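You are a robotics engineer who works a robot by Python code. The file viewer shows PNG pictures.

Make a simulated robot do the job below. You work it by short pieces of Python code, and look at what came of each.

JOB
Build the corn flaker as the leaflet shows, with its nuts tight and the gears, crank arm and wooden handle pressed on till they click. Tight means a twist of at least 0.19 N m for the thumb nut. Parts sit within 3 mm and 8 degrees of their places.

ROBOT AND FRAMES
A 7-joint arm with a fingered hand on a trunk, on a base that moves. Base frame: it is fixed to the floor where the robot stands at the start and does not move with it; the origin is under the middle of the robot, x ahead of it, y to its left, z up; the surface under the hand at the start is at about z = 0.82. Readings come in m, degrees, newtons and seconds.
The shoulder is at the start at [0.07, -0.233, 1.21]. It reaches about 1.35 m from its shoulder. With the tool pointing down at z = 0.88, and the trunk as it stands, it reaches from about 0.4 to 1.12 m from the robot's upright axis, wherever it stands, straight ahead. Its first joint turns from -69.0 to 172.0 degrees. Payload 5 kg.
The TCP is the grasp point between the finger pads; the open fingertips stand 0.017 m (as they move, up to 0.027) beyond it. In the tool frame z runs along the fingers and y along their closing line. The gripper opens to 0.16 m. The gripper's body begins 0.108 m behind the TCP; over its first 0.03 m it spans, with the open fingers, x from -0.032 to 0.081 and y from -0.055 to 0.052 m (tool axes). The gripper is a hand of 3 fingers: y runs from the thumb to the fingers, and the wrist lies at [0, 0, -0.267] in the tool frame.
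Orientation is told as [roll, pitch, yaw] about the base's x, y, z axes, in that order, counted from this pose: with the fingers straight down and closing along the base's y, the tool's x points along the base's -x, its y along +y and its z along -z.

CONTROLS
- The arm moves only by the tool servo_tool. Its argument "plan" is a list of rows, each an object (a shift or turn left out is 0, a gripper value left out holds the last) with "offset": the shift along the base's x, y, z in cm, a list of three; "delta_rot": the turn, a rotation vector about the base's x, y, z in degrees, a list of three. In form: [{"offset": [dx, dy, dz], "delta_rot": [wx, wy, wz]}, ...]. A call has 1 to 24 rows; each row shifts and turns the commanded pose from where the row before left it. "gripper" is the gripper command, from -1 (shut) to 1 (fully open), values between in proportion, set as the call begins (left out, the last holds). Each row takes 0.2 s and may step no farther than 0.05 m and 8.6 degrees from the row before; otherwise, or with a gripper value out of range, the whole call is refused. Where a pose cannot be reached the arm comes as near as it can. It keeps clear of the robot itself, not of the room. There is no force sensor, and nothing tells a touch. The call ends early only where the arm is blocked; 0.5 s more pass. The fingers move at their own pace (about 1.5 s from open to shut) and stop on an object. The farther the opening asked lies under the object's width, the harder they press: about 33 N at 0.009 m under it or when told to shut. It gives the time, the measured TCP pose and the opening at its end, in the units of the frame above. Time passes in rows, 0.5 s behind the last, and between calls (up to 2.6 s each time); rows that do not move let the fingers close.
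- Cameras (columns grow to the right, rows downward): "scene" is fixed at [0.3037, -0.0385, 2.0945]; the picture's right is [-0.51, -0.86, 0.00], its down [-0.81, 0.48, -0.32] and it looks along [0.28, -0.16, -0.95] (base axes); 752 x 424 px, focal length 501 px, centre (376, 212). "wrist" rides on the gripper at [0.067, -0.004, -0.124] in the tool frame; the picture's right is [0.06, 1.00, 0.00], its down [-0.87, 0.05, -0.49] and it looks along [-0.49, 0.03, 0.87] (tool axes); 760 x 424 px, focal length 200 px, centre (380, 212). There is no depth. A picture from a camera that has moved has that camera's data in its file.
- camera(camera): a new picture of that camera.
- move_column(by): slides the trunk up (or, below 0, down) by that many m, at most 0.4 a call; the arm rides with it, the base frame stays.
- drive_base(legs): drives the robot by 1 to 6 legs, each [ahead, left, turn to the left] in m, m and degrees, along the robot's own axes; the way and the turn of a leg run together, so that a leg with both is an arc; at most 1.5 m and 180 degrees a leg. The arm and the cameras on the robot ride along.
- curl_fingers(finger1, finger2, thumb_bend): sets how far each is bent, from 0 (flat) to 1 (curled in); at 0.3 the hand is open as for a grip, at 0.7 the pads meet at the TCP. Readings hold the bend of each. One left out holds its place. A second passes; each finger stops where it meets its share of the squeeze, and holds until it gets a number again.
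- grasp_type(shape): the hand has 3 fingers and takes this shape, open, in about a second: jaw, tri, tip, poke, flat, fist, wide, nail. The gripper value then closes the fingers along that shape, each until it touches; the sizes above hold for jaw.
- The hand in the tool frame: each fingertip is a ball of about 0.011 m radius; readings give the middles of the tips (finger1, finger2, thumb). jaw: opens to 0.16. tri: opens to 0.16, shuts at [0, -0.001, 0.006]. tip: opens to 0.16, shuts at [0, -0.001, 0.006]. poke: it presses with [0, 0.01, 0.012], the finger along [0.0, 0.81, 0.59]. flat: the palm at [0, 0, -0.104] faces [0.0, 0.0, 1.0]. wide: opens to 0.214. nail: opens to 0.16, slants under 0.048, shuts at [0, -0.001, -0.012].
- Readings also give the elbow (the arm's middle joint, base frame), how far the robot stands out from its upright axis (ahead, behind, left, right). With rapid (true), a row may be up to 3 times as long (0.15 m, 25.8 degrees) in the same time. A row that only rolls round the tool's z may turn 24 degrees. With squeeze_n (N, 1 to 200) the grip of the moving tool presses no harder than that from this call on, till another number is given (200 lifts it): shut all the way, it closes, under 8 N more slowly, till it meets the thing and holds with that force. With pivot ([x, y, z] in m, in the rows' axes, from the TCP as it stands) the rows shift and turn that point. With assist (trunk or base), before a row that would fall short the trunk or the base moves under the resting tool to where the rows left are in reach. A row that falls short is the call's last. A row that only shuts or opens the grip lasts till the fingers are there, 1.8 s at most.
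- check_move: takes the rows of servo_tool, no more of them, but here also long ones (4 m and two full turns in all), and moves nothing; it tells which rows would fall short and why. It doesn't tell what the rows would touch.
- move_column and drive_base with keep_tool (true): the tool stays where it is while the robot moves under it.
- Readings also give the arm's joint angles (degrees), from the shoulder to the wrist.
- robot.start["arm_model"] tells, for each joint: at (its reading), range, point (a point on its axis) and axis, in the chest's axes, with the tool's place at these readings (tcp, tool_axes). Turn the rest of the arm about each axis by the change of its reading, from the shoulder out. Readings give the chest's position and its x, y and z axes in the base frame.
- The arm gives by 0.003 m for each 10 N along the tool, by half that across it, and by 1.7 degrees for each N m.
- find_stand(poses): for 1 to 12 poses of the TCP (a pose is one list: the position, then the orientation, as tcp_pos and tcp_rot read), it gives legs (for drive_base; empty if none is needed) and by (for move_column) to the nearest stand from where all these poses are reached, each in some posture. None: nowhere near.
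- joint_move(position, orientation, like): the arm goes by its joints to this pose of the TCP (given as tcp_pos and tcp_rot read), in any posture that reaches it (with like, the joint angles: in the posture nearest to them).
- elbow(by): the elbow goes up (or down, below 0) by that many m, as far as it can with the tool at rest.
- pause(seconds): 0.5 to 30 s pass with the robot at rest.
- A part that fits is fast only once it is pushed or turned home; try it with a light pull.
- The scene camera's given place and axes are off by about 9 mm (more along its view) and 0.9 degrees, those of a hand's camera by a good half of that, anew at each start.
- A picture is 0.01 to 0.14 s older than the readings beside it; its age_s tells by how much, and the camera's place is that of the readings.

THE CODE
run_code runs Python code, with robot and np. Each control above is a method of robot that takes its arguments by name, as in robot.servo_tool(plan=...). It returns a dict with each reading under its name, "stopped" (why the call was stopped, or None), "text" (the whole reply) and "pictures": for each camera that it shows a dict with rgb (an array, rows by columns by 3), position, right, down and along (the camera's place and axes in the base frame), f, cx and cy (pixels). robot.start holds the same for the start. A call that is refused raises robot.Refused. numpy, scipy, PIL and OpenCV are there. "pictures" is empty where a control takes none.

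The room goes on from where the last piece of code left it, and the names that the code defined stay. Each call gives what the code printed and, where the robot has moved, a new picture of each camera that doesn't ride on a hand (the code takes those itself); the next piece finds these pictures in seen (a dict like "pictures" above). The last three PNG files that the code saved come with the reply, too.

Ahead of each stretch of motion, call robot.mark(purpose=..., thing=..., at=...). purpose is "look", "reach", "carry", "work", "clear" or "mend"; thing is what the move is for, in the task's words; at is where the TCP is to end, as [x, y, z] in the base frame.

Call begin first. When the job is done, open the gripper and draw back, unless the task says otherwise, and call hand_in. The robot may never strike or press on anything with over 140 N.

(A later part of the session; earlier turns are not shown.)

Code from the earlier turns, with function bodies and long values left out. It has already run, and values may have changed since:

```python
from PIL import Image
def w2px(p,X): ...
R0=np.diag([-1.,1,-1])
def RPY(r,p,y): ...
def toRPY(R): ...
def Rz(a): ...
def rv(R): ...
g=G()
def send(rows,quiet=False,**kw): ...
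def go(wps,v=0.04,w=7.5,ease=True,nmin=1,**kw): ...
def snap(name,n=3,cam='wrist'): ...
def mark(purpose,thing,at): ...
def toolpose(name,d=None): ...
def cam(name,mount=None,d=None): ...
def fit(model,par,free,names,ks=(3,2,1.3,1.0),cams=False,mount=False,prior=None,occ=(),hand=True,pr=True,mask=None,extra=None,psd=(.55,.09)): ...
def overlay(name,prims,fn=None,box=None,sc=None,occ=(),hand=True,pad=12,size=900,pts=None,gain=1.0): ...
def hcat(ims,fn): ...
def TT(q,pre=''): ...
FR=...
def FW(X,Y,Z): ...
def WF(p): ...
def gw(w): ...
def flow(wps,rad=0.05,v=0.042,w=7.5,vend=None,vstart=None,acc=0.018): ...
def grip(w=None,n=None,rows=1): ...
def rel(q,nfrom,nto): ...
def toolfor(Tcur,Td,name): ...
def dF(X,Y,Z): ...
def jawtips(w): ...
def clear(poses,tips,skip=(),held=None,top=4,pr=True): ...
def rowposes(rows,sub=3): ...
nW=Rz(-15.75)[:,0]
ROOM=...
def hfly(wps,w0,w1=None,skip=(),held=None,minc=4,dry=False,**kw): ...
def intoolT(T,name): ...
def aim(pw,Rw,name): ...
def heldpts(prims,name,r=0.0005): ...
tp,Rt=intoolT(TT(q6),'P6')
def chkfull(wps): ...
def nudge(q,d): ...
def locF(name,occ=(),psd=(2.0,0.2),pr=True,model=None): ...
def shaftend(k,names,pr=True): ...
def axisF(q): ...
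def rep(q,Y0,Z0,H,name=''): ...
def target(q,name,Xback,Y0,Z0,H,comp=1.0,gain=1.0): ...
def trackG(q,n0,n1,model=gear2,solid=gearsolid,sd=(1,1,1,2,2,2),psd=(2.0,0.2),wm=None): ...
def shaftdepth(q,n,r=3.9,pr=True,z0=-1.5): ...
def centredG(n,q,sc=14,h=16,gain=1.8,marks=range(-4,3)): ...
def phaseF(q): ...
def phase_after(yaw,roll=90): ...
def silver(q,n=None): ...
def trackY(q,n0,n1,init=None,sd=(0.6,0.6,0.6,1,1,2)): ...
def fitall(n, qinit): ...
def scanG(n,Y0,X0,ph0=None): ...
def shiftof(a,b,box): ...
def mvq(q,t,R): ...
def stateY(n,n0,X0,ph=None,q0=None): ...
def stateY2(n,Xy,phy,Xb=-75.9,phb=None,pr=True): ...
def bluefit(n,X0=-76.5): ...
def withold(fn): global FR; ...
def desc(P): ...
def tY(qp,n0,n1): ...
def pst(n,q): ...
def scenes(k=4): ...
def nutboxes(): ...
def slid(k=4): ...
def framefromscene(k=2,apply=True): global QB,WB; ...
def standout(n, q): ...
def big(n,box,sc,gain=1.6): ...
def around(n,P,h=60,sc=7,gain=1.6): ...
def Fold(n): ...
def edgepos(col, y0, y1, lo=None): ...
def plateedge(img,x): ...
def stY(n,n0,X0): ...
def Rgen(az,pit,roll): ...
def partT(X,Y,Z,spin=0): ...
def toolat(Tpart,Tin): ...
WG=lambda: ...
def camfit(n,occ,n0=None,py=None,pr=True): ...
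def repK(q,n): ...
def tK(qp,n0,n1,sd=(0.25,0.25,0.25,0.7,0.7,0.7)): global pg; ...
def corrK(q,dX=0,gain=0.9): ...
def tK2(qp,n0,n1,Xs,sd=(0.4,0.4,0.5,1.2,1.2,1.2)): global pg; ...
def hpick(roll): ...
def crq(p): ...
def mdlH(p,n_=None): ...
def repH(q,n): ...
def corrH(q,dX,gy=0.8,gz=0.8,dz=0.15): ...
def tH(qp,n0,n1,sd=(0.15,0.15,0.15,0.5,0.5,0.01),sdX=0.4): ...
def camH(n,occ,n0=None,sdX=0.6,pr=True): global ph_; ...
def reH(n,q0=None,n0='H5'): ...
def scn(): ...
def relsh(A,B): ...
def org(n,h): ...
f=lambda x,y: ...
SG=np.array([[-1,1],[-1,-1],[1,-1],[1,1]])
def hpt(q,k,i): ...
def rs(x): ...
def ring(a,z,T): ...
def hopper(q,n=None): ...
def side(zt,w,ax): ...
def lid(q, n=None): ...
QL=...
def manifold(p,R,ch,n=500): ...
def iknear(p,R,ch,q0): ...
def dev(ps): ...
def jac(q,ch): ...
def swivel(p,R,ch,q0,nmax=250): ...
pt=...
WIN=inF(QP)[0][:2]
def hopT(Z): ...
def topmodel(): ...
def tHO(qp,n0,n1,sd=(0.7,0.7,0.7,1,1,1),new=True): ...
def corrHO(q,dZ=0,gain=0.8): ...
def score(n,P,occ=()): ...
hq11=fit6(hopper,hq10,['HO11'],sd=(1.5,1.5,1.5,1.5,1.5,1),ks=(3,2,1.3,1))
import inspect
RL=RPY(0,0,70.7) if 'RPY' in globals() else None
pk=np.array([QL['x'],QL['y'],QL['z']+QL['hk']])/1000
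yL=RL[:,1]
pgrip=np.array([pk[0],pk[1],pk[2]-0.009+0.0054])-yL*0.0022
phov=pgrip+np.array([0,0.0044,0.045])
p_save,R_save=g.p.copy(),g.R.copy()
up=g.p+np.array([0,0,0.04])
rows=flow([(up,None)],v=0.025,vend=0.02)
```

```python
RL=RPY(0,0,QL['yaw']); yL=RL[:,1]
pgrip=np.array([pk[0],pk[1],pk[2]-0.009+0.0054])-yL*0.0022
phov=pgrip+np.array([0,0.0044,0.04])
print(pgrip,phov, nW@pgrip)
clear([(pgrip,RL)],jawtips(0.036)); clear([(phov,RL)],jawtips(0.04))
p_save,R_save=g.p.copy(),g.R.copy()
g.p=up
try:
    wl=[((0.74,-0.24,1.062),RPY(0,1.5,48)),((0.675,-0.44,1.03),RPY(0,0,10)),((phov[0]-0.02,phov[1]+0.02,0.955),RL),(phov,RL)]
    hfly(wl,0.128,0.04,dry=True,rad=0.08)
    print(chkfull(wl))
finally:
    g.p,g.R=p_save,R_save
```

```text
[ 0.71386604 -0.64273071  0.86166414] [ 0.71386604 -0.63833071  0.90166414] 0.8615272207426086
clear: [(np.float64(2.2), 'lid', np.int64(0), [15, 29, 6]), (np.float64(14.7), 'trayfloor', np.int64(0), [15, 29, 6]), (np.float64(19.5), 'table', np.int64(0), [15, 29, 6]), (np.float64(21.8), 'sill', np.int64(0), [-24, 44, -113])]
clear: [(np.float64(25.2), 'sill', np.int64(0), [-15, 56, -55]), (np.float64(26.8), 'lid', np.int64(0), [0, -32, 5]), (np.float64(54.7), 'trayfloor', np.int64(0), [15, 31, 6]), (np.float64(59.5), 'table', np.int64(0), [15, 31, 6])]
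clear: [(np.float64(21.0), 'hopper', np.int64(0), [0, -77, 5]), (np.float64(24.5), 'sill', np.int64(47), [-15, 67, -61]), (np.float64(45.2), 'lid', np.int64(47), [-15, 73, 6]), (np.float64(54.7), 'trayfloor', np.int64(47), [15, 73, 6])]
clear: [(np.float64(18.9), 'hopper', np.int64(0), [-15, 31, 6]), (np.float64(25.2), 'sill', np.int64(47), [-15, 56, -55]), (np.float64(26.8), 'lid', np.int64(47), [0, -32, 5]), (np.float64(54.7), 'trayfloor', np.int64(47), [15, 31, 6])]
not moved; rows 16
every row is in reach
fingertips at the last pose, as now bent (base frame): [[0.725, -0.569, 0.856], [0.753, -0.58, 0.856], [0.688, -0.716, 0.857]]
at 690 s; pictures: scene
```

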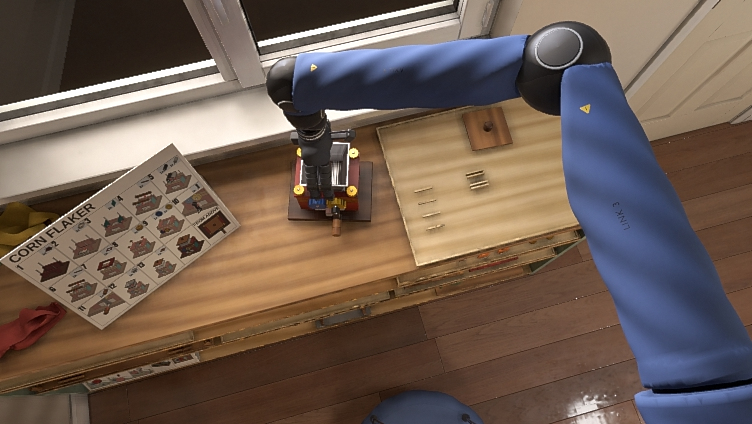

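```python
mark('clear','hopper',up)
r=send(flow([(up,None)],v=0.02,vend=0.016),quiet=True)
snap('hq12',1)
mark('reach','lid',pgrip)
r=hfly(wl,0.128,0.042,rad=0.08,gripper=gw(0.042),squeeze_n=15)
snap('ld1')
QL1=fit(lid,QL,dict(x=5,y=5,z=1.0,yaw=3,a=0.5,r=0.5,hk=1.0),['ld1'],ks=(5,3,2,1.3))
overlay('ld1',lid(QL1),'/tmp/a.png',box=[180,0,580,330],size=1000,gain=1.3)
Image.fromarray(np.clip(g.pics['hq12']['rgb']*1.2,0,255).astype(np.uint8)).resize((1520,848),Image.BICUBIC).save('/tmp/b.png')
```

```text
clear: [(np.float64(21.0), 'hopper', np.int64(0), [0, -77, 5]), (np.float64(24.5), 'sill', np.int64(47), [-15, 67, -61]), (np.float64(45.2), 'lid', np.int64(47), [-15, 73, 6]), (np.float64(54.7), 'trayfloor', np.int64(47), [15, 73, 6])]
clear: [(np.float64(18.3), 'hopper', np.int64(0), [-15, 32, 6]), (np.float64(25.2), 'sill', np.int64(47), [-15, 56, -56]), (np.float64(27.4), 'lid', np.int64(47), [0, -33, 5]), (np.float64(54.7), 'trayfloor', np.int64(47), [15, 32, 6])]
t 695.4 stop None tcp [0.715, -0.6424, 0.9022] [0.0, 0.5, -20.1] w 0.0426 | err mm [ 1.1 -4.1  0.5] deg [ 0.17  0.47 -0.78] | q [81.9, 41.4, -111.9, 66.1, -62.7, 4.9, 36.4]
x=714.65(0.26) y=-641.11(0.11) z=842.89(0.65) yaw=-19.30(0.17) a=114.00(0.40) r=11.70(0.09) hk=22.16(0.42)
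ld1:n168/0.35
at 695 s; pictures: scene, a.png, b.png
```

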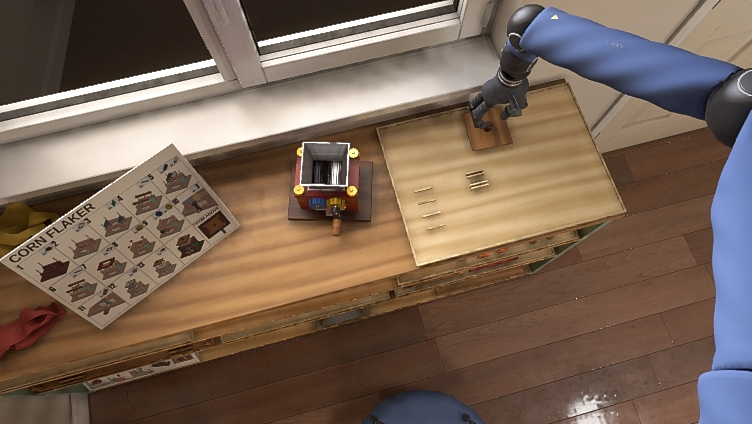

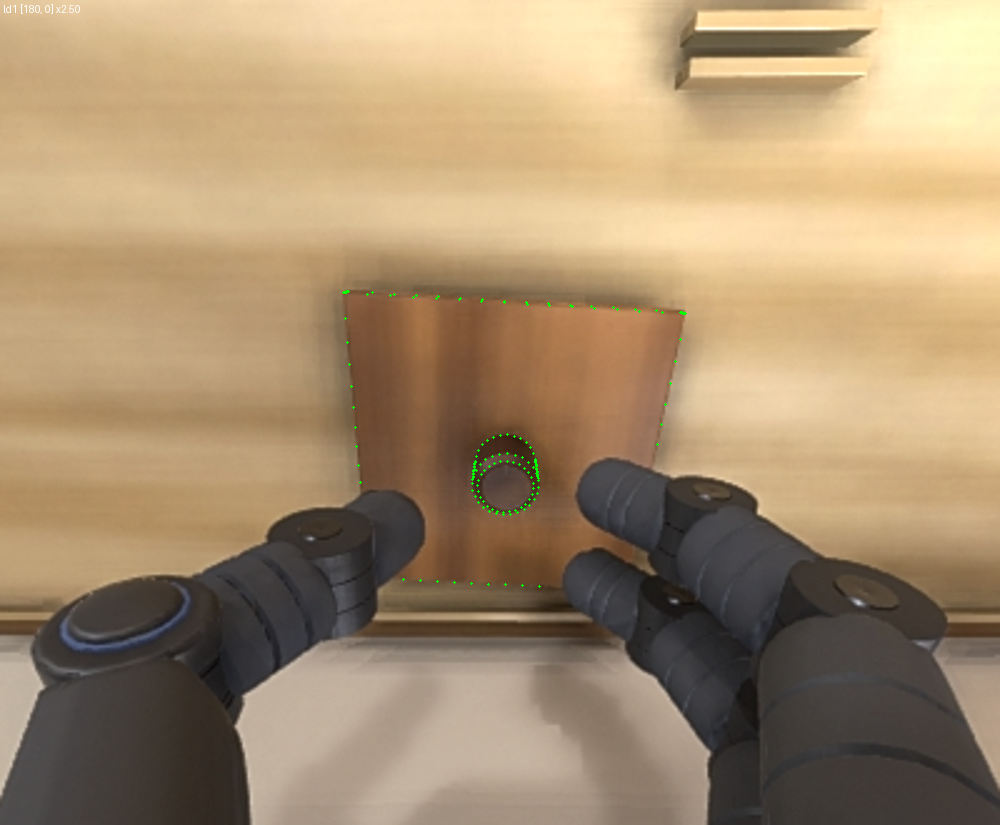

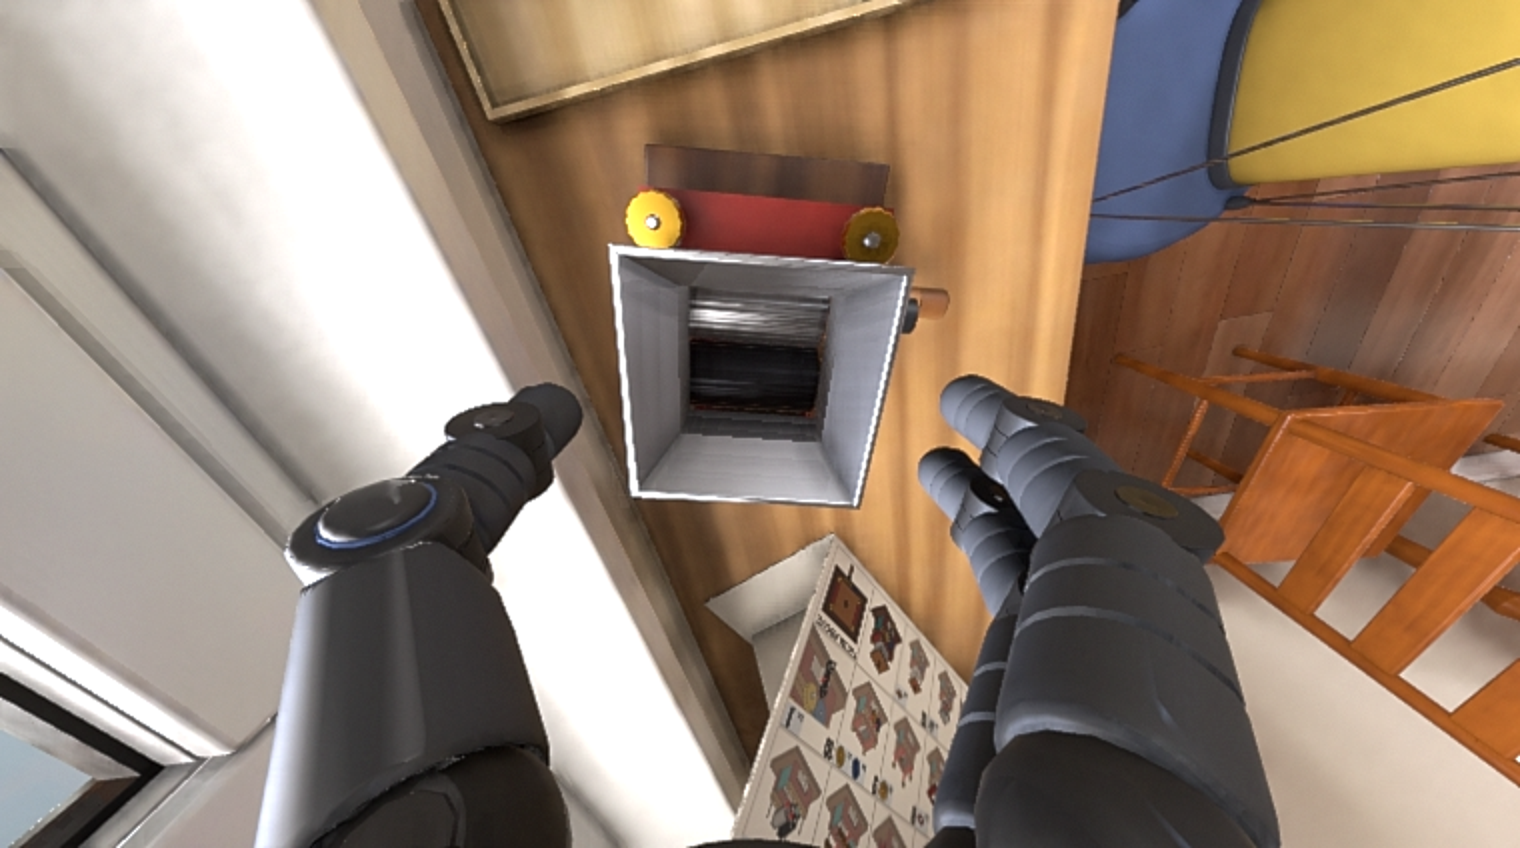

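```python
pk=np.array([QL1['x'],QL1['y'],QL1['z']+QL1['hk']])/1000
RL=RPY(0,0,QL1['yaw']); yL=RL[:,1]
pgrip=np.array([pk[0],pk[1],pk[2]-0.0083+0.0054])-yL*0.0022
pc,Rc=aim(pgrip,RL,'ld1')
print(pgrip,pc,toRPY(Rc))
r=go([(pc,Rc)],v=0.016)
snap('ld2')
QL2=fit(lid,QL1,dict(x=3,y=3,z=0.7,yaw=2),['ld2'],ks=(3,2,1.3))
Tin=intoolT(TT(QL2),'ld2'); print('lid origin in tool',(Tin[0]*1000).round(2), rv(Tin[1]@R0.T).round(2))
print(g.last['fingertips'])
overlay('ld2',lid(QL2),'/tmp/a.png',box=[180,30,580,360],size=1000,gain=1.3)
```

```text
[ 0.71391882 -0.64318634  0.86215272] [ 0.71298405 -0.63864094  0.86129458] [-3.63653371e-03 -4.64734852e-01 -1.85317050e+01]
t 696.7 stop None tcp [0.715, -0.644, 0.8628] [0.0, 0.0, -19.6] w 0.0426 | err mm [ 2.  -5.4  1.5] deg [ 0.16  0.44 -1.07] | q [78.7, 40.1, -111.8, 63.0, -60.0, 4.5, 34.7]
x=715.22(0.09) y=-640.91(0.08) z=844.01(0.16) yaw=-19.18(0.12)
ld2:n162/0.34
lid origin in tool [ 0.8   3.76 18.95] [-0.01  0.04 -0.44]
[[0.0142, 0.0309, 0.0062], [-0.0151, 0.0312, 0.0072], [-0.0002, -0.0328, 0.0045]]
at 697 s; pictures: scene, a.png
```

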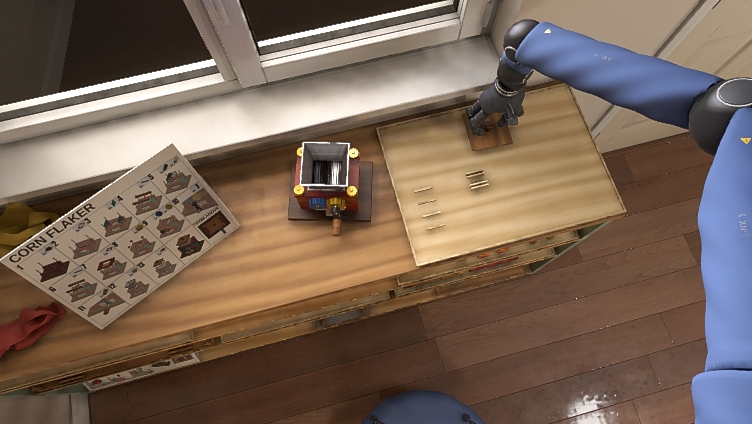

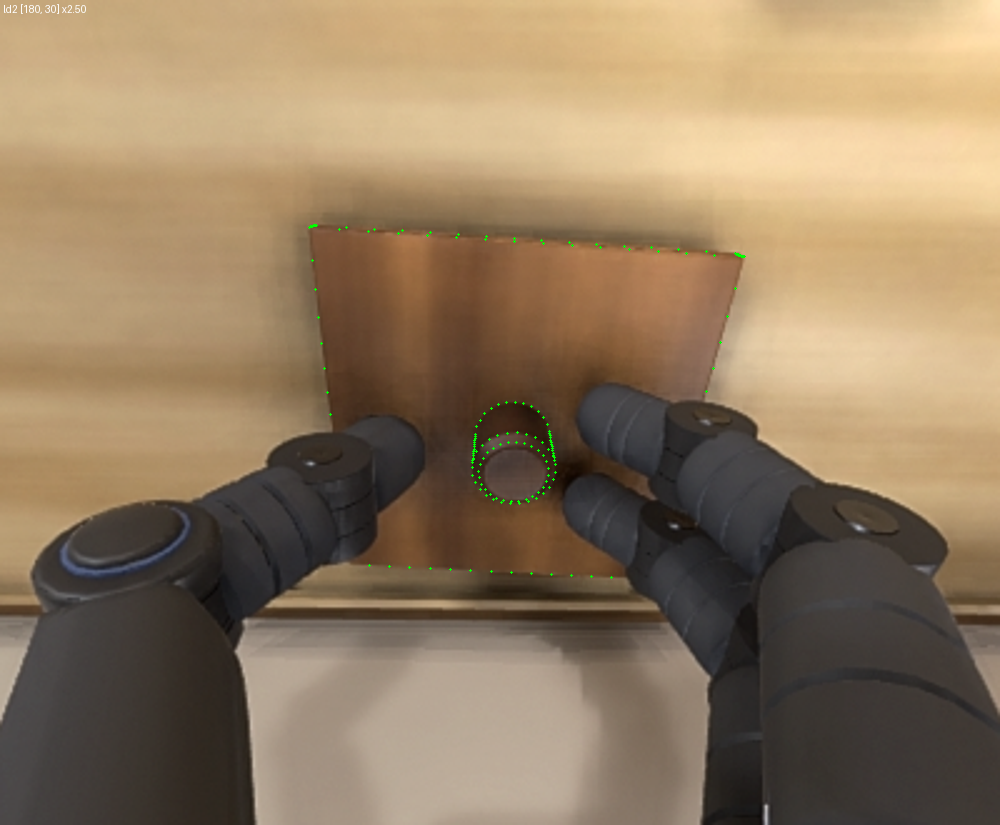

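```python
r=grip(None,15,rows=1)
snap('ld3')
QL3=fit(lid,dict(QL2,roll=0.,pitch=0.),dict(x=3,y=3,z=1.0,yaw=3,roll=2,pitch=2),['ld3'],ks=(3,2,1.3))
Tin=intoolT(TT(QL3),'ld3'); print('lid origin in tool',(Tin[0]*1000).round(2), rv(Tin[1]@R0.T).round(2))
overlay('ld3',lid(QL3),'/tmp/a.png',box=[180,30,580,360],size=1000,gain=1.3)
```

```text
t 698.4 stop None tcp [0.7152, -0.644, 0.8626] [0.0, -0.1, -19.6] w 0.0138 | err mm [ 2.2 -5.4  1.3] deg [ 0.12  0.34 -1.07] | q [78.7, 40.1, -111.8, 63.0, -59.9, 4.5, 34.7]
tips [[14.9, 17.9, 5.8], [-14.8, 16.4, 6.1], [-0.4, -17.5, 4.8]] [0.66, 0.68, 0.67]
x=714.41(0.09) y=-641.20(0.10) z=844.45(0.17) yaw=-18.84(0.14) roll=-0.71(0.28) pitch=0.01(0.21)
ld3:n116/0.28
lid origin in tool [ 1.68  3.13 18.35] [ 0.7   0.11 -0.77]
at 698 s; pictures: scene, a.png
```

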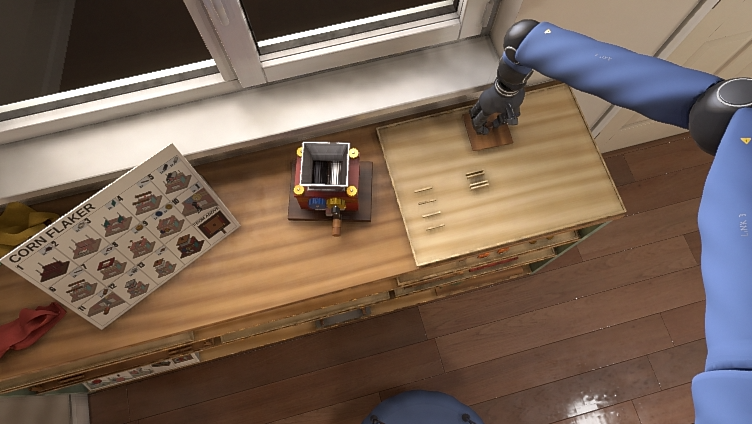

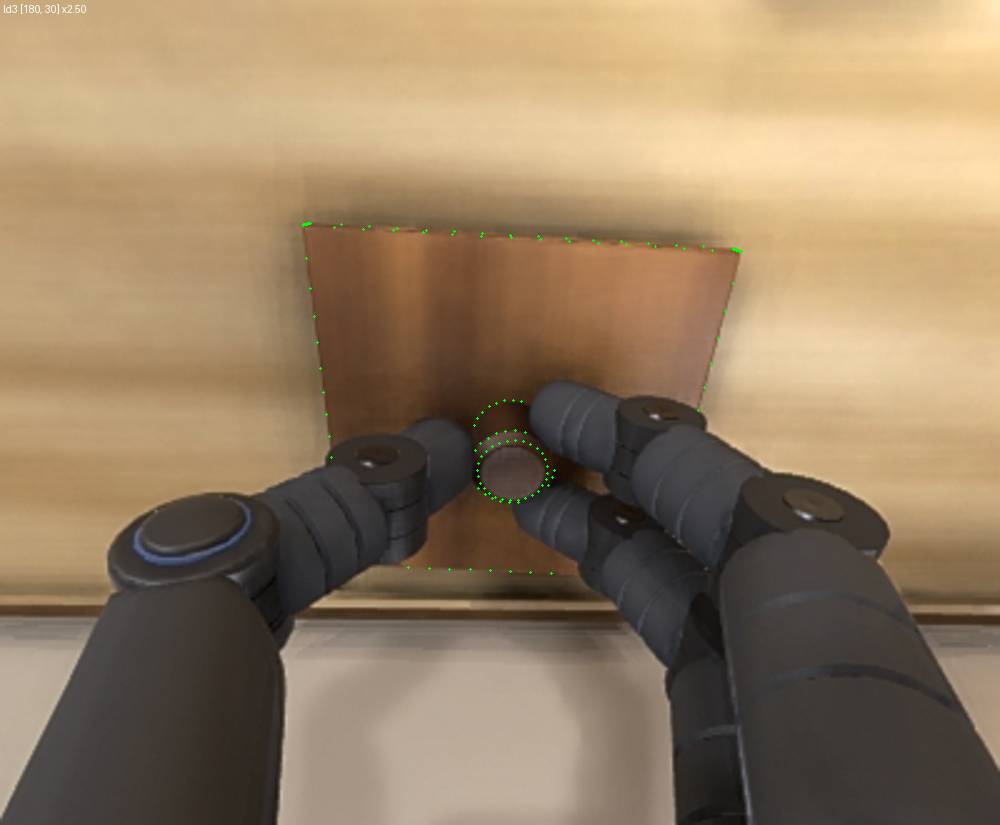

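```python
hq12=fit(hopper,hq11,dict(x=3,y=3,z=1.5,yaw=2,roll=1,pitch=1),['hq12'],ks=(3,2,1.3))
print('hopper in frame',WF(TT(hq12)[0]), WF(TT(hq11)[0]))
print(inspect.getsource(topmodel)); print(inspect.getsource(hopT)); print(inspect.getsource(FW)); print(FR)
ROOM.pop('lid',None)
TinL=intoolT(TT(QL3),'ld3'); heldL=heldpts(lid(QL3),'ld3')
Rlid=Rz(FR['yaw']); 
seat=FW([WIN[0],WIN[1]-0.5,170.0+6.5])
print('seat',seat)
pt,Rt=toolat((seat,Rlid),TinL); print(pt,toRPY(Rt))
```

```text
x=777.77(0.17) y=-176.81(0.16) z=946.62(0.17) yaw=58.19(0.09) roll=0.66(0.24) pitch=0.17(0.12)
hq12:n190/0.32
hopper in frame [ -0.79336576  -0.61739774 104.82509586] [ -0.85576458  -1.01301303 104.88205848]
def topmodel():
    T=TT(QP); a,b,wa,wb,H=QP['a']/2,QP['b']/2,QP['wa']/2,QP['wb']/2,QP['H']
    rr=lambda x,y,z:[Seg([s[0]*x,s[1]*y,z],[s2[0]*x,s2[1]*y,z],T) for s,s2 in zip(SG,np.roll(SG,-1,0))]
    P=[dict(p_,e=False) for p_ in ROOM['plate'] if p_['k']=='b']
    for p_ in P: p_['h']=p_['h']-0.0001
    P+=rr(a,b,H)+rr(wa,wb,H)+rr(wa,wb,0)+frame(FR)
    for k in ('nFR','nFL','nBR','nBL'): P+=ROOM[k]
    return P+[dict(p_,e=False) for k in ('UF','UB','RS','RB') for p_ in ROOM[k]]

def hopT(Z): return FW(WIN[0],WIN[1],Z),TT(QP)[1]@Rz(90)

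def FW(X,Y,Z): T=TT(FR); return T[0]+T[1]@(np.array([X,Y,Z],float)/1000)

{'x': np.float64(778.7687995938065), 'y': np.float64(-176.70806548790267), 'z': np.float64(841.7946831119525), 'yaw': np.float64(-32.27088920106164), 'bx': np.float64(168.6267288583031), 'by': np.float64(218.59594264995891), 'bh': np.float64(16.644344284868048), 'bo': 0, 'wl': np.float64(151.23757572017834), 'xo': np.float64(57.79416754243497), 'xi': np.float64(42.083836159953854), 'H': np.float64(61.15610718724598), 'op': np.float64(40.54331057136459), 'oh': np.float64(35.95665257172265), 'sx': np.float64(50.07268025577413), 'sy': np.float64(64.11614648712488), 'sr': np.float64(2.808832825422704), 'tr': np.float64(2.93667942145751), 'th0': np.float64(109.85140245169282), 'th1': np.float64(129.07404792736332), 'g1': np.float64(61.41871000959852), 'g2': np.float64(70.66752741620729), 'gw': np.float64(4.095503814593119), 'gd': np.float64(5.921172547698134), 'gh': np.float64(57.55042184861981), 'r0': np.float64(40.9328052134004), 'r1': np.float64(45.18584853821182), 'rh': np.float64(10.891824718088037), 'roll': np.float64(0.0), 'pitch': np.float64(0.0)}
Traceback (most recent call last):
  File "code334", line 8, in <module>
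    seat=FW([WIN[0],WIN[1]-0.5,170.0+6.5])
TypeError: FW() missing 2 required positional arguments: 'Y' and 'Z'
at 698 s; pictures: none, as the robot has not moved
```

```python
seat=FW(WIN[0],WIN[1]-0.5,170.0+6.5)
pt,Rt=toolat((seat,Rlid),TinL); print('seat',seat,pt,toRPY(Rt))
offF=dF(3,-6,2.5) if False else TT(FR)[1]@np.array([3,-6,2.5])/1000
cpR=Rt@toolpose('ld3')[1].T@g.pics['ld3']['cmd'][1]
phov=pt-offF+np.array([0,0,0.030])+TT(FR)[1]@np.array([0.002,0,0])
p0=g.p.copy()
wl=[(p0+np.array([-0.002,0.001,0.035]),None),(p0+np.array([-0.055,0.06,0.11]),None),((0.675,-0.40,1.075),Rz(-7)@g.R),((phov[0]-0.025,phov[1]-0.05,phov[2]+0.01),cpR),(phov,cpR)]
print(phov,toRPY(cpR))
hfly(wl,np.array(g.last['fingertips']),held=heldL,dry=True,rad=[0.025,0.07,0.08,0.05,0.05],v=0.036,skip=('trayfloor','table'))
print(chkfull(wl))
rows=flow(wl,rad=[0.025,0.07,0.08,0.05,0.05],v=0.036); ps=rowposes(rows)
for a_,b_ in ((0,6),(6,15),(15,27),(27,42),(42,len(ps))):
    clear(ps[a_:b_],np.array(g.last['fingertips']),held=heldL)
```

```text
seat [ 0.77832998 -0.17601703  1.01829468] [ 0.77788332 -0.17972117  1.03660376] [  0.69617826  -0.10756951 -33.04640997]
[ 0.78024132 -0.17411405  1.06410376] [  0.70448279  -0.4741664  -31.96360499]
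clear: [(np.float64(19.9), 'hopper', np.int64(53), [53, 46, 31]), (np.float64(25.9), 'sill', np.int64(0), [-24, 44, -113]), (np.float64(27.0), 'rim', np.int64(0), [-55, 61, 25]), (np.float64(47.6), 'stands', np.int64(0), [59, 51, 25])]
not moved; rows 18
every row is in reach
fingertips at the last pose, as now bent (base frame): [[0.777, -0.157, 1.059], [0.802, -0.175, 1.059], [0.771, -0.195, 1.06]]
clear: [(np.float64(6.4), 'trayfloor', np.int64(0), [46, 53, 31]), (np.float64(11.2), 'table', np.int64(0), [46, 53, 31]), (np.float64(25.9), 'sill', np.int64(0), [-24, 44, -113]), (np.float64(27.0), 'rim', np.int64(0), [-55, 61, 25])]
clear: [(np.float64(48.4), 'sill', np.int64(2), [-55, 53, 19]), (np.float64(57.5), 'trayfloor', np.int64(0), [46, 53, 31]), (np.float64(58.0), 'stands', np.int64(0), [53, 39, 31]), (np.float64(62.3), 'table', np.int64(0), [46, 53, 31])]
clear: [(np.float64(72.7), 'sill', np.int64(0), [-55, 61, 25]), (np.float64(117.2), 'stands', np.int64(0), [53, 26, 31]), (np.float64(118.7), 'wall', np.int64(0), [-55, 61, 25]), (np.float64(125.9), 'trayfloor', np.int64(0), [46, 53, 31])]
clear: [(np.float64(30.3), 'hopper', np.int64(14), [46, 53, 31]), (np.float64(72.4), 'frame', np.int64(14), [53, 46, 31]), (np.float64(77.0), 'nFR', np.int64(14), [53, 46, 31]), (np.float64(77.5), 'nBR', np.int64(13), [-28, 54, 31])]
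clear: [(np.float64(19.9), 'hopper', np.int64(11), [53, 46, 31]), (np.float64(62.4), 'frame', np.int64(11), [46, 53, 31]), (np.float64(66.9), 'nFL', np.int64(11), [46, 53, 31]), (np.float64(67.3), 'nFR', np.int64(11), [44, -48, 30])]
at 698 s; pictures: scene
```

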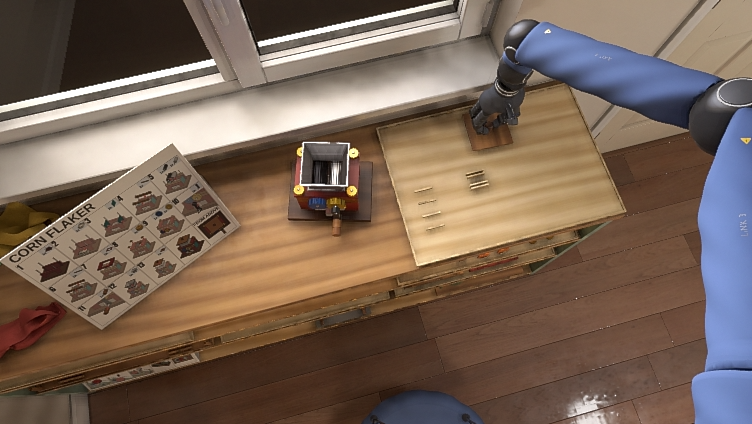

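```python
mark('carry','lid',pt)
rads=[0.025,0.07,0.08,0.05,0.05]
rows=flow(wl,rad=rads,v=0.036)
print([np.round(r_['offset'],1).tolist() for r_ in rows[:4]])
r=send(rows[:2],quiet=True)
snap('ld4',2)
q=fit(lid,rel(QL3,'ld3','ld4'),dict(x=3,y=3,z=3,yaw=3,roll=2,pitch=2),['ld4'],ks=(3,2,1.3))
T4=intoolT(TT(q),'ld4'); print('lid origin in tool',(T4[0]*1000).round(2), rv(T4[1]@R0.T).round(2), r['grip_width'])
assert np.linalg.norm(T4[0]-TinL[0])<0.0025
r=send(rows[2:])
snap('ld5')
QL5=fit(lid,rel(q,'ld4','ld5'),dict(x=3,y=3,z=3,yaw=3,roll=2,pitch=2),['ld5'],ks=(3,2,1.3))
T5=intoolT(TT(QL5),'ld5'); print('lid origin in tool',(T5[0]*1000).round(2), rv(T5[1]@R0.T).round(2))
print('lid in frame',WF(TT(QL5)[0]))
overlay('ld5',lid(QL5)+hopper(hq12)+topmodel(),'/tmp/a.png',box=[200,20,560,320],size=1200,gain=1.3)
Image.fromarray(np.clip(g.pics['ld5']['rgb']*1.3,0,255).astype(np.uint8)).crop([200,20,560,320]).resize((1200,1000),Image.BICUBIC).save('/tmp/b.png')
```

```text
[[-0.1, 0.1, 2.0], [-1.1, 1.2, 2.9], [-1.7, 1.9, 2.4], [-1.3, 2.3, 2.4]]
x=699.69(0.07) y=-627.90(0.09) z=893.15(0.14) yaw=-18.19(0.12) roll=-2.04(0.25) pitch=-0.51(0.17)
ld4:n116/0.28
lid origin in tool [ 1.94  3.14 18.02] [ 2.09 -0.39 -0.93] 0.0123
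t 704.2 stop None tcp [0.7807, -0.1808, 1.0646] [0.8, 0.1, -32.5] w 0.0122 | err mm [ 0.5 -6.7  0.5] deg [ 0.39  0.43 -0.54] | q [94.2, 14.5, -112.0, 80.3, -69.2, 7.2, 88.0]
x=782.41(0.08) y=-176.94(0.08) z=1045.38(0.16) yaw=-31.45(0.13) roll=-0.50(0.24) pitch=0.30(0.19)
ld5:n115/0.44
lid origin in tool [ 1.09  3.23 19.35] [ 1.27  0.23 -1.06]
lid in frame [  3.20634701   1.74643611 203.58276243]
at 704 s; pictures: scene, a.png, b.png
```

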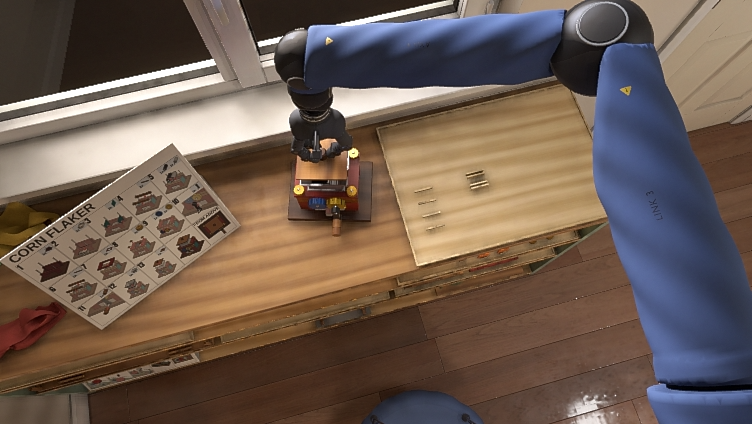

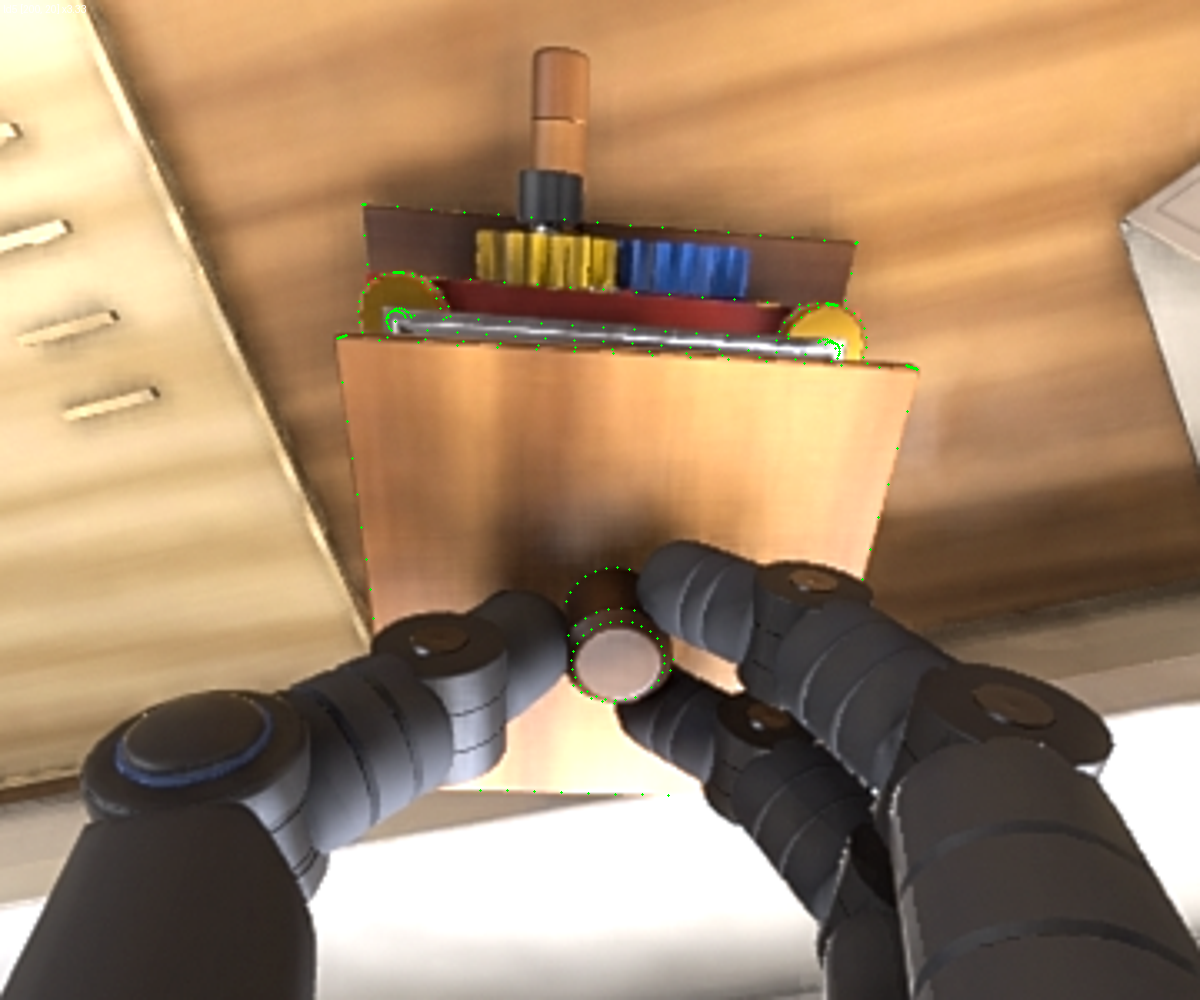

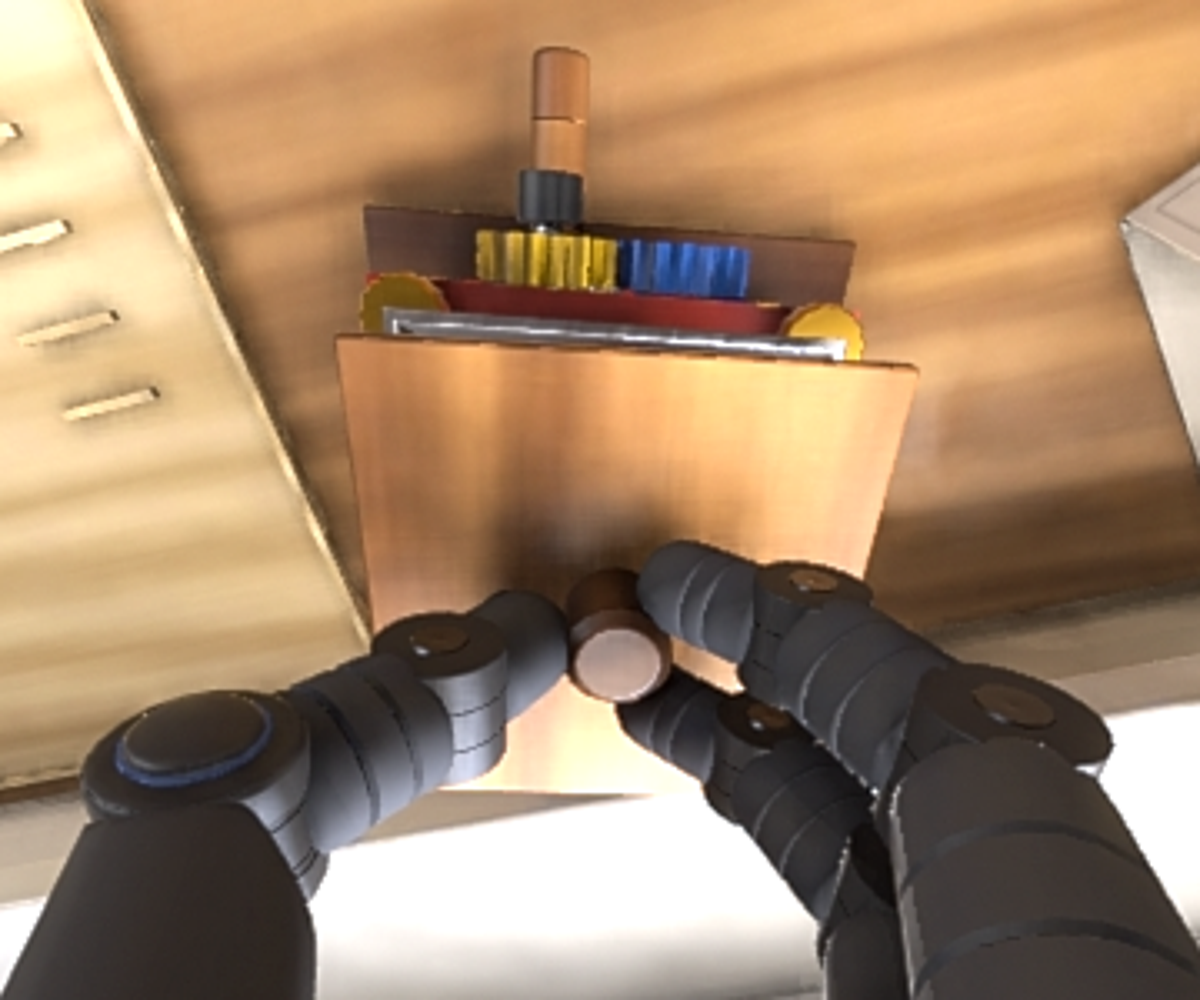

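```python
ims=[]
for box in ([296,100,336,130],[440,108,480,138]):
    a=overlay('ld5',lid(QL5)+hopper(hq12),None,box=box,sc=18,gain=1.2); ims.append(a)
    b=Image.fromarray(np.clip(g.pics['ld5']['rgb']*1.2,0,255).astype(np.uint8)).crop(box).resize((720,540),Image.BICUBIC); ims.append(b)
W_=Image.new('RGB',(1440,1080))
W_.paste(ims[0],(0,0));W_.paste(ims[1],(0,540));W_.paste(ims[2],(720,0));W_.paste(ims[3],(720,540)); W_.save('/tmp/a.png')
T=TT(hq12); C=cam('ld5')
cor=np.array([T[0]+T[1]@np.array([sx*hq12['at']/2,sy*hq12['at']/2,hq12['H']])/1000 for sx,sy in SG])
print(np.c_[np.array([WF(c) for c in cor]),w2px(C,cor)].round(2))
```

```text
[[-55.35 -56.63 171.28 314.28 113.96]
 [ 56.18 -55.74 169.99 325.55 230.93]
 [ 55.28  55.8  169.65 429.86 235.26]
 [-56.25  54.91 170.94 455.39 122.84]]
at 704 s; pictures: a.png
```

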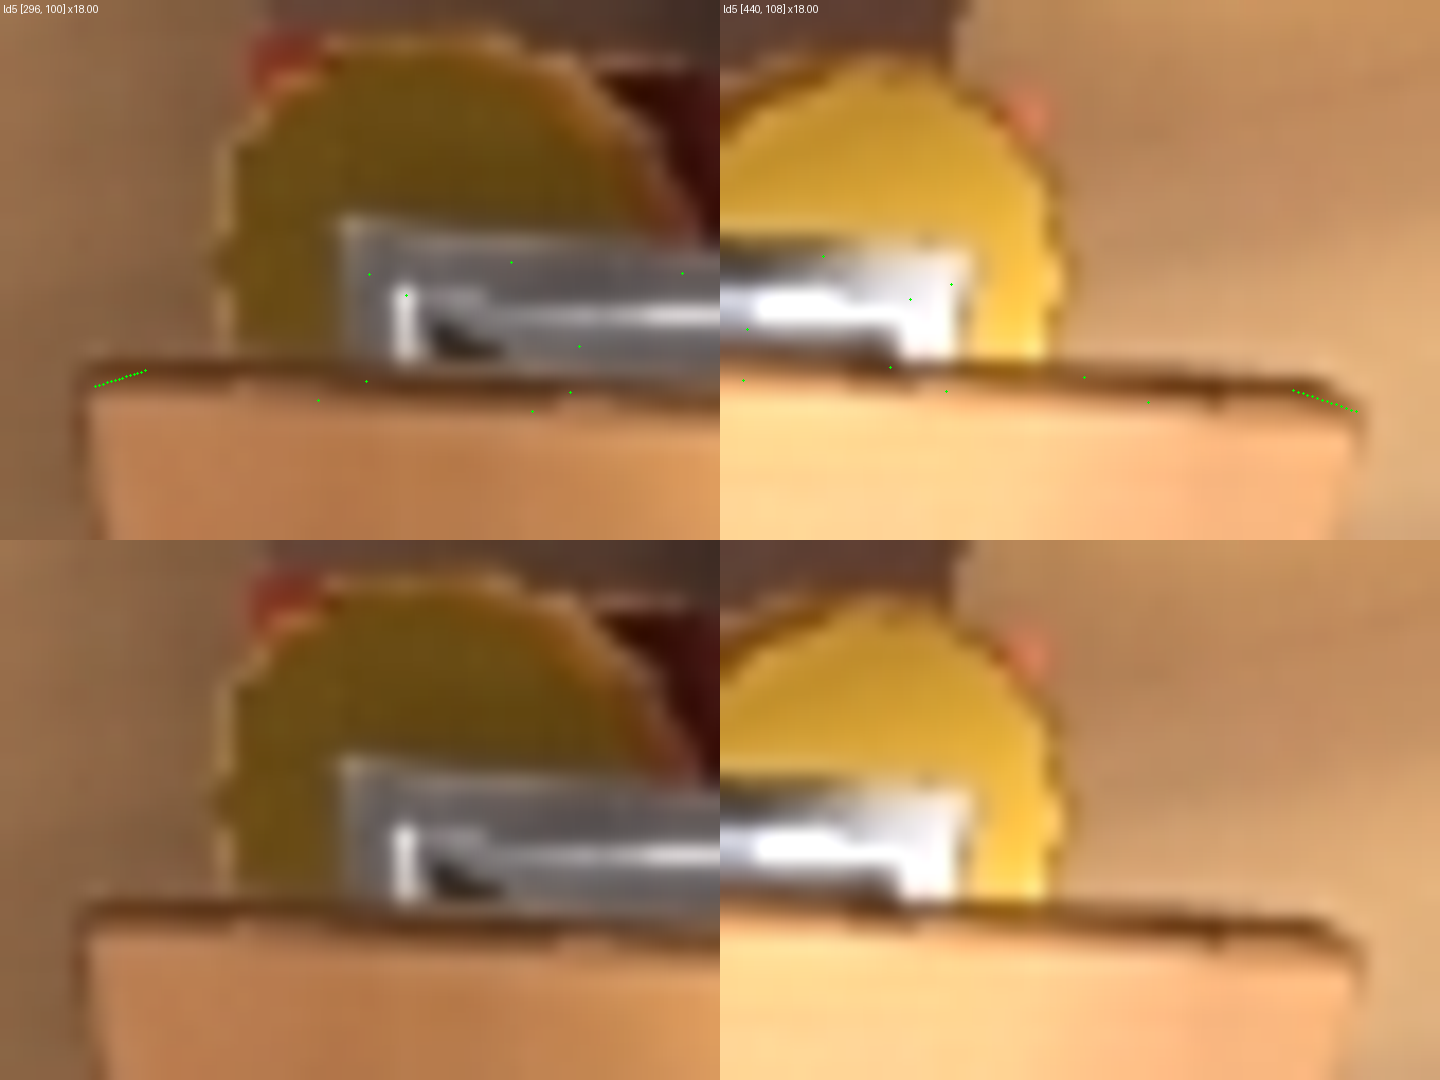

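```python
def bpZ(name,uv,Z):
    C=cam(name); d=C['along']+C['right']*(uv[0]-C['cx'])/C['f']+C['down']*(uv[1]-C['cy'])/C['f']
    z=FR['z']/1000+Z/1000; s=(z-C['position'][2])/d[2]; return WF(C['position']+s*d)
for Z in (171,170,169,168):
    a=bpZ('ld5',(314.9,111.9),Z); b=bpZ('ld5',(454.0,121.5),Z)
    print(Z,a.round(2),b.round(2),'w',np.linalg.norm(a-b).round(2),'mid',((a+b)/2).round(2),'yaw',np.degrees(np.arctan2(-(b-a)[0],(b-a)[1])).round(2))
T=TT(QL5); print('lid',WF(T[0]).round(2), rv(TT(FR)[1].T@T[1]).round(2))
for sx,sy in SG: print(WF(T[0]+T[1]@np.array([sx*57,sy*57,0])/1000).round(2), w2px(cam('ld5'),(T[0]+T[1]@np.array([sx*57,sy*57,0])/1000)[None]).round(1))
for Z in (205,204,203,202):
    a=bpZ('ld5',(296+88/18,100+388/18),Z); b=bpZ('ld5',(440+(1362-720)/18,108+410/18),Z)
    print(Z,a.round(2),b.round(2),'w',np.linalg.norm(a-b).round(2),'mid',((a+b)/2).round(2),'yaw',np.degrees(np.arctan2(-(b-a)[0],(b-a)[1])).round(2))
```

```text
171 [-56.81 -56.09 171.  ] [-57.14  53.54 171.  ] w 109.63 mid [-56.98  -1.28 171.  ] yaw 0.17
170 [-56.74 -56.37 170.  ] [-57.08  53.89 170.  ] w 110.26 mid [-56.91  -1.24 170.  ] yaw 0.17
169 [-56.67 -56.65 169.  ] [-57.01  54.24 169.  ] w 110.89 mid [-56.84  -1.21 169.  ] yaw 0.17
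168 [-56.6  -56.93 168.  ] [-56.94  54.59 168.  ] w 111.52 mid [-56.77  -1.17 168.  ] yaw 0.17
lid [  3.21   1.75 203.58] [-0.5   0.3   0.82]
[-54.61  57.92 203.39] [[475.7 131. ]]
[-52.97 -56.06 204.38] [[301.1 121.6]]
[ 61.02 -54.43 203.77] [[318.9 256.4]]
[ 59.38  59.56 202.79] [[440.8 259.8]]
205 [-53.03 -55.98 205.  ] [-54.89  57.14 205.  ] w 113.14 mid [-53.96   0.58 205.  ] yaw 0.94
204 [-52.92 -56.33 204.  ] [-54.79  57.61 204.  ] w 113.95 mid [-53.85   0.64 204.  ] yaw 0.94
203 [-52.8  -56.68 203.  ] [-54.69  58.07 203.  ] w 114.76 mid [-53.75   0.7  203.  ] yaw 0.94
202 [-52.69 -57.02 202.  ] [-54.59  58.53 202.  ] w 115.57 mid [-53.64   0.75 202.  ] yaw 0.94
at 704 s; pictures: none, as the robot has not moved
```

```python
Rf=TT(FR)[1]@Rz(0.2)
Td=(FW(-1.05,-0.9,175.0+10.5),Rf)
pc,Rc=toolfor(TT(QL5),Td,'ld5')
print((TT(FR)[1].T@(pc-g.p)*1000).round(2), rv(Rc@g.R.T).round(2))
r=go([(pc,Rc)],v=0.009)
snap('ld6')
QL6=fit(lid,rel(QL5,'ld5','ld6'),dict(x=3,y=3,z=3,yaw=3,roll=2,pitch=2),['ld6'],ks=(3,2,1.3))
T6=intoolT(TT(QL6),'ld6'); print('lid origin in tool',(T6[0]*1000).round(2), rv(T6[1]@R0.T).round(2))
print('lid in frame',WF(TT(QL6)[0]), rv(TT(FR)[1].T@TT(QL6)[1]).round(2))
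overlay('ld6',lid(QL6)+topmodel(),'/tmp/a.png',box=[280,20,500,170],size=1320,gain=1.3)
```

```text
[ -4.4   -2.83 -18.11] [ 0.26 -0.52 -0.62]
t 705.2 stop None tcp [0.7754, -0.1801, 1.0468] [0.8, -0.2, -33.6] w 0.0122 | err mm [ 0.4 -5.9  0.8] deg [-0.03  0.7  -1.01] | q [92.9, 14.8, -112.1, 80.7, -68.5, 5.6, 89.2]
x=776.13(0.09) y=-178.41(0.08) z=1027.96(0.18) yaw=-31.80(0.14) roll=0.80(0.24) pitch=0.36(0.20)
ld6:n116/0.31
lid origin in tool [ 0.98  2.82 18.99] [ 0.04  0.61 -1.72]
lid in frame [ -1.32531922  -2.84739255 186.16389126] [0.8  0.36 0.47]
at 705 s; pictures: scene, a.png
```

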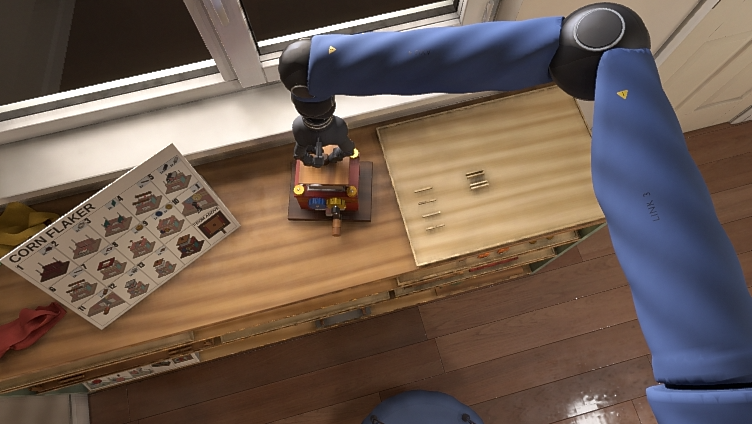

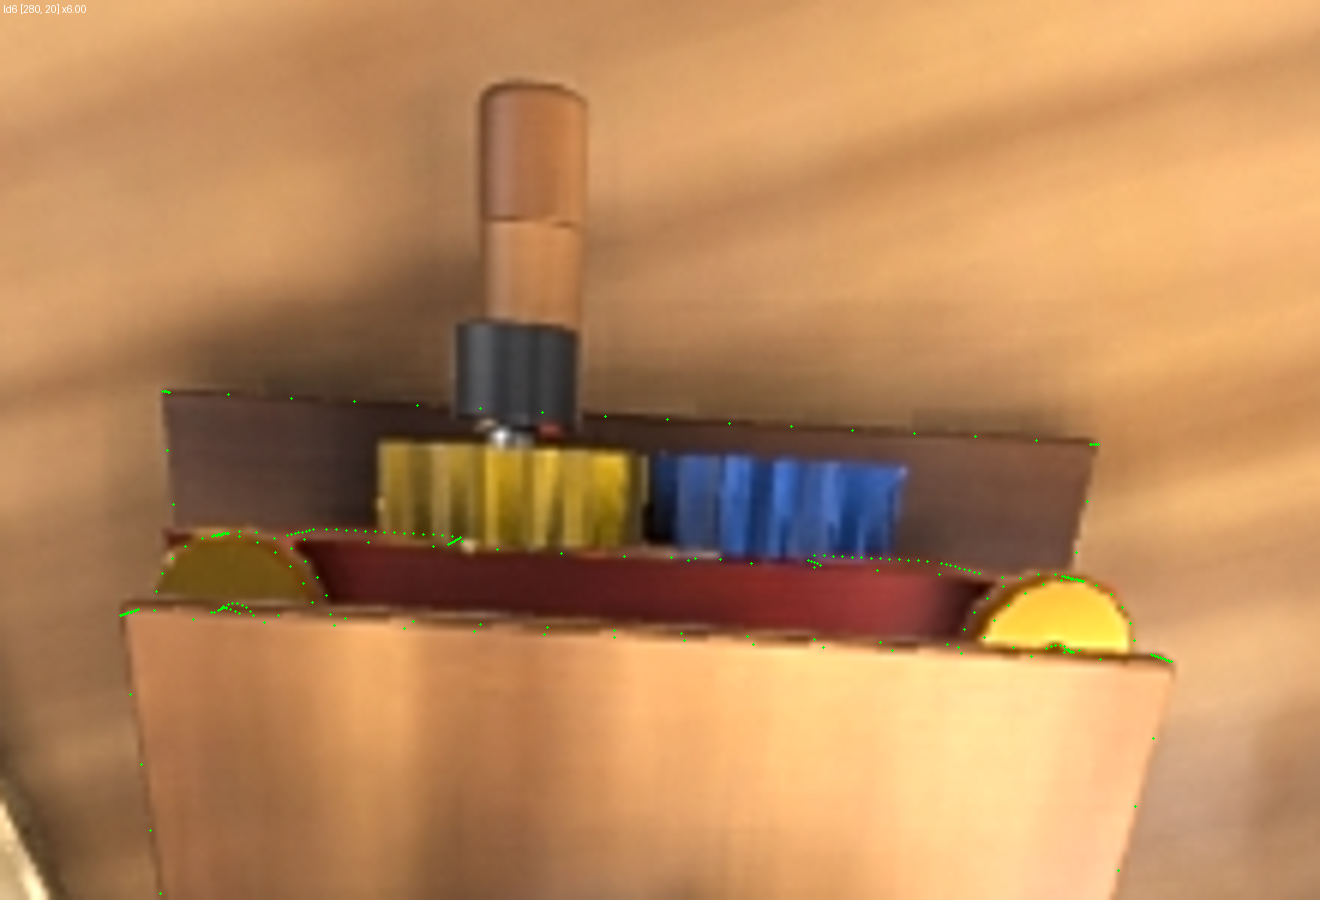

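```python
def occl(prims): return [dict(p_,e=False) for p_ in prims if p_['k']!='s']
gearocc=[p_ for k in ('GB','GY','CR','HD') for p_ in occl(ROOM[k])]
TinS={'ld5':T5,'ld6':T6}
QLs={'ld5':QL5,'ld6':QL6}
for n in ('ld5','ld6'): g.dp.pop(n,None)
def mstat(q,n): return topmodel()+occl(lid(dict(QLs[n],a=QLs[n]['a']+2)))+gearocc+(occl(hopper(dict(hq12,at=114.))) if n=='ld5' else [])
_=fit(mstat,{'u':0.},{'u':1.},['ld5','ld6'],ks=(3,2,1.3,1.0),cams=True,psd=(1.0,0.2))
for Z in (170,169,168):
    a=bpZ('ld5',(314.9,111.9),Z); b=bpZ('ld5',(454.0,121.5),Z)
    print(Z,'w',np.linalg.norm(a-b).round(2),'mid',((a+b)/2).round(2),'yaw',np.degrees(np.arctan2(-(b-a)[0],(b-a)[1])).round(2))
for n in ('ld5','ld6'):
    q=fit(lid,QLs[n],dict(x=3,y=3,z=3,yaw=3,roll=2,pitch=2),[n],ks=(2,1.3),pr=False); T=TT(q)
    print(n,'lid',WF(T[0]).round(2), rv(TT(FR)[1].T@T[1]).round(2),'front mid',WF(T[0]+T[1]@np.array([-0.057,0,0])).round(2))
    QLs[n]=q
hcat([overlay(n,mstat(None,n),None,box=[290,60,480,140],sc=7,gain=1.3) for n in ('ld5',)],'/tmp/a.png')
hcat([overlay(n,mstat(None,n),None,box=[290,60,480,140],sc=7,gain=1.3) for n in ('ld6',)],'/tmp/b.png')
```

```text
u=0.00(1.00)
ld5:n127/0.30 ld6:n179/0.33
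   ld5 [-0.42 -0.15  2.05  0.01 -0.09 -0.11]
   ld6 [-0.44  0.63  1.17 -0.14 -0.25  0.08]
170 w 111.51 mid [-56.98  -1.34 170.  ] yaw 0.06
169 w 112.15 mid [-56.91  -1.3  169.  ] yaw 0.06
168 w 112.78 mid [-56.84  -1.27 168.  ] yaw 0.06
ld5 lid [  3.14   1.39 205.46] [-0.49  0.15  0.59] front mid [-53.86   0.8  205.61]
ld6 lid [ -1.49  -2.55 186.8 ] [ 0.58 -0.17 -0.16] front mid [-58.49  -2.4  186.63]
at 705 s; pictures: a.png, b.png
```

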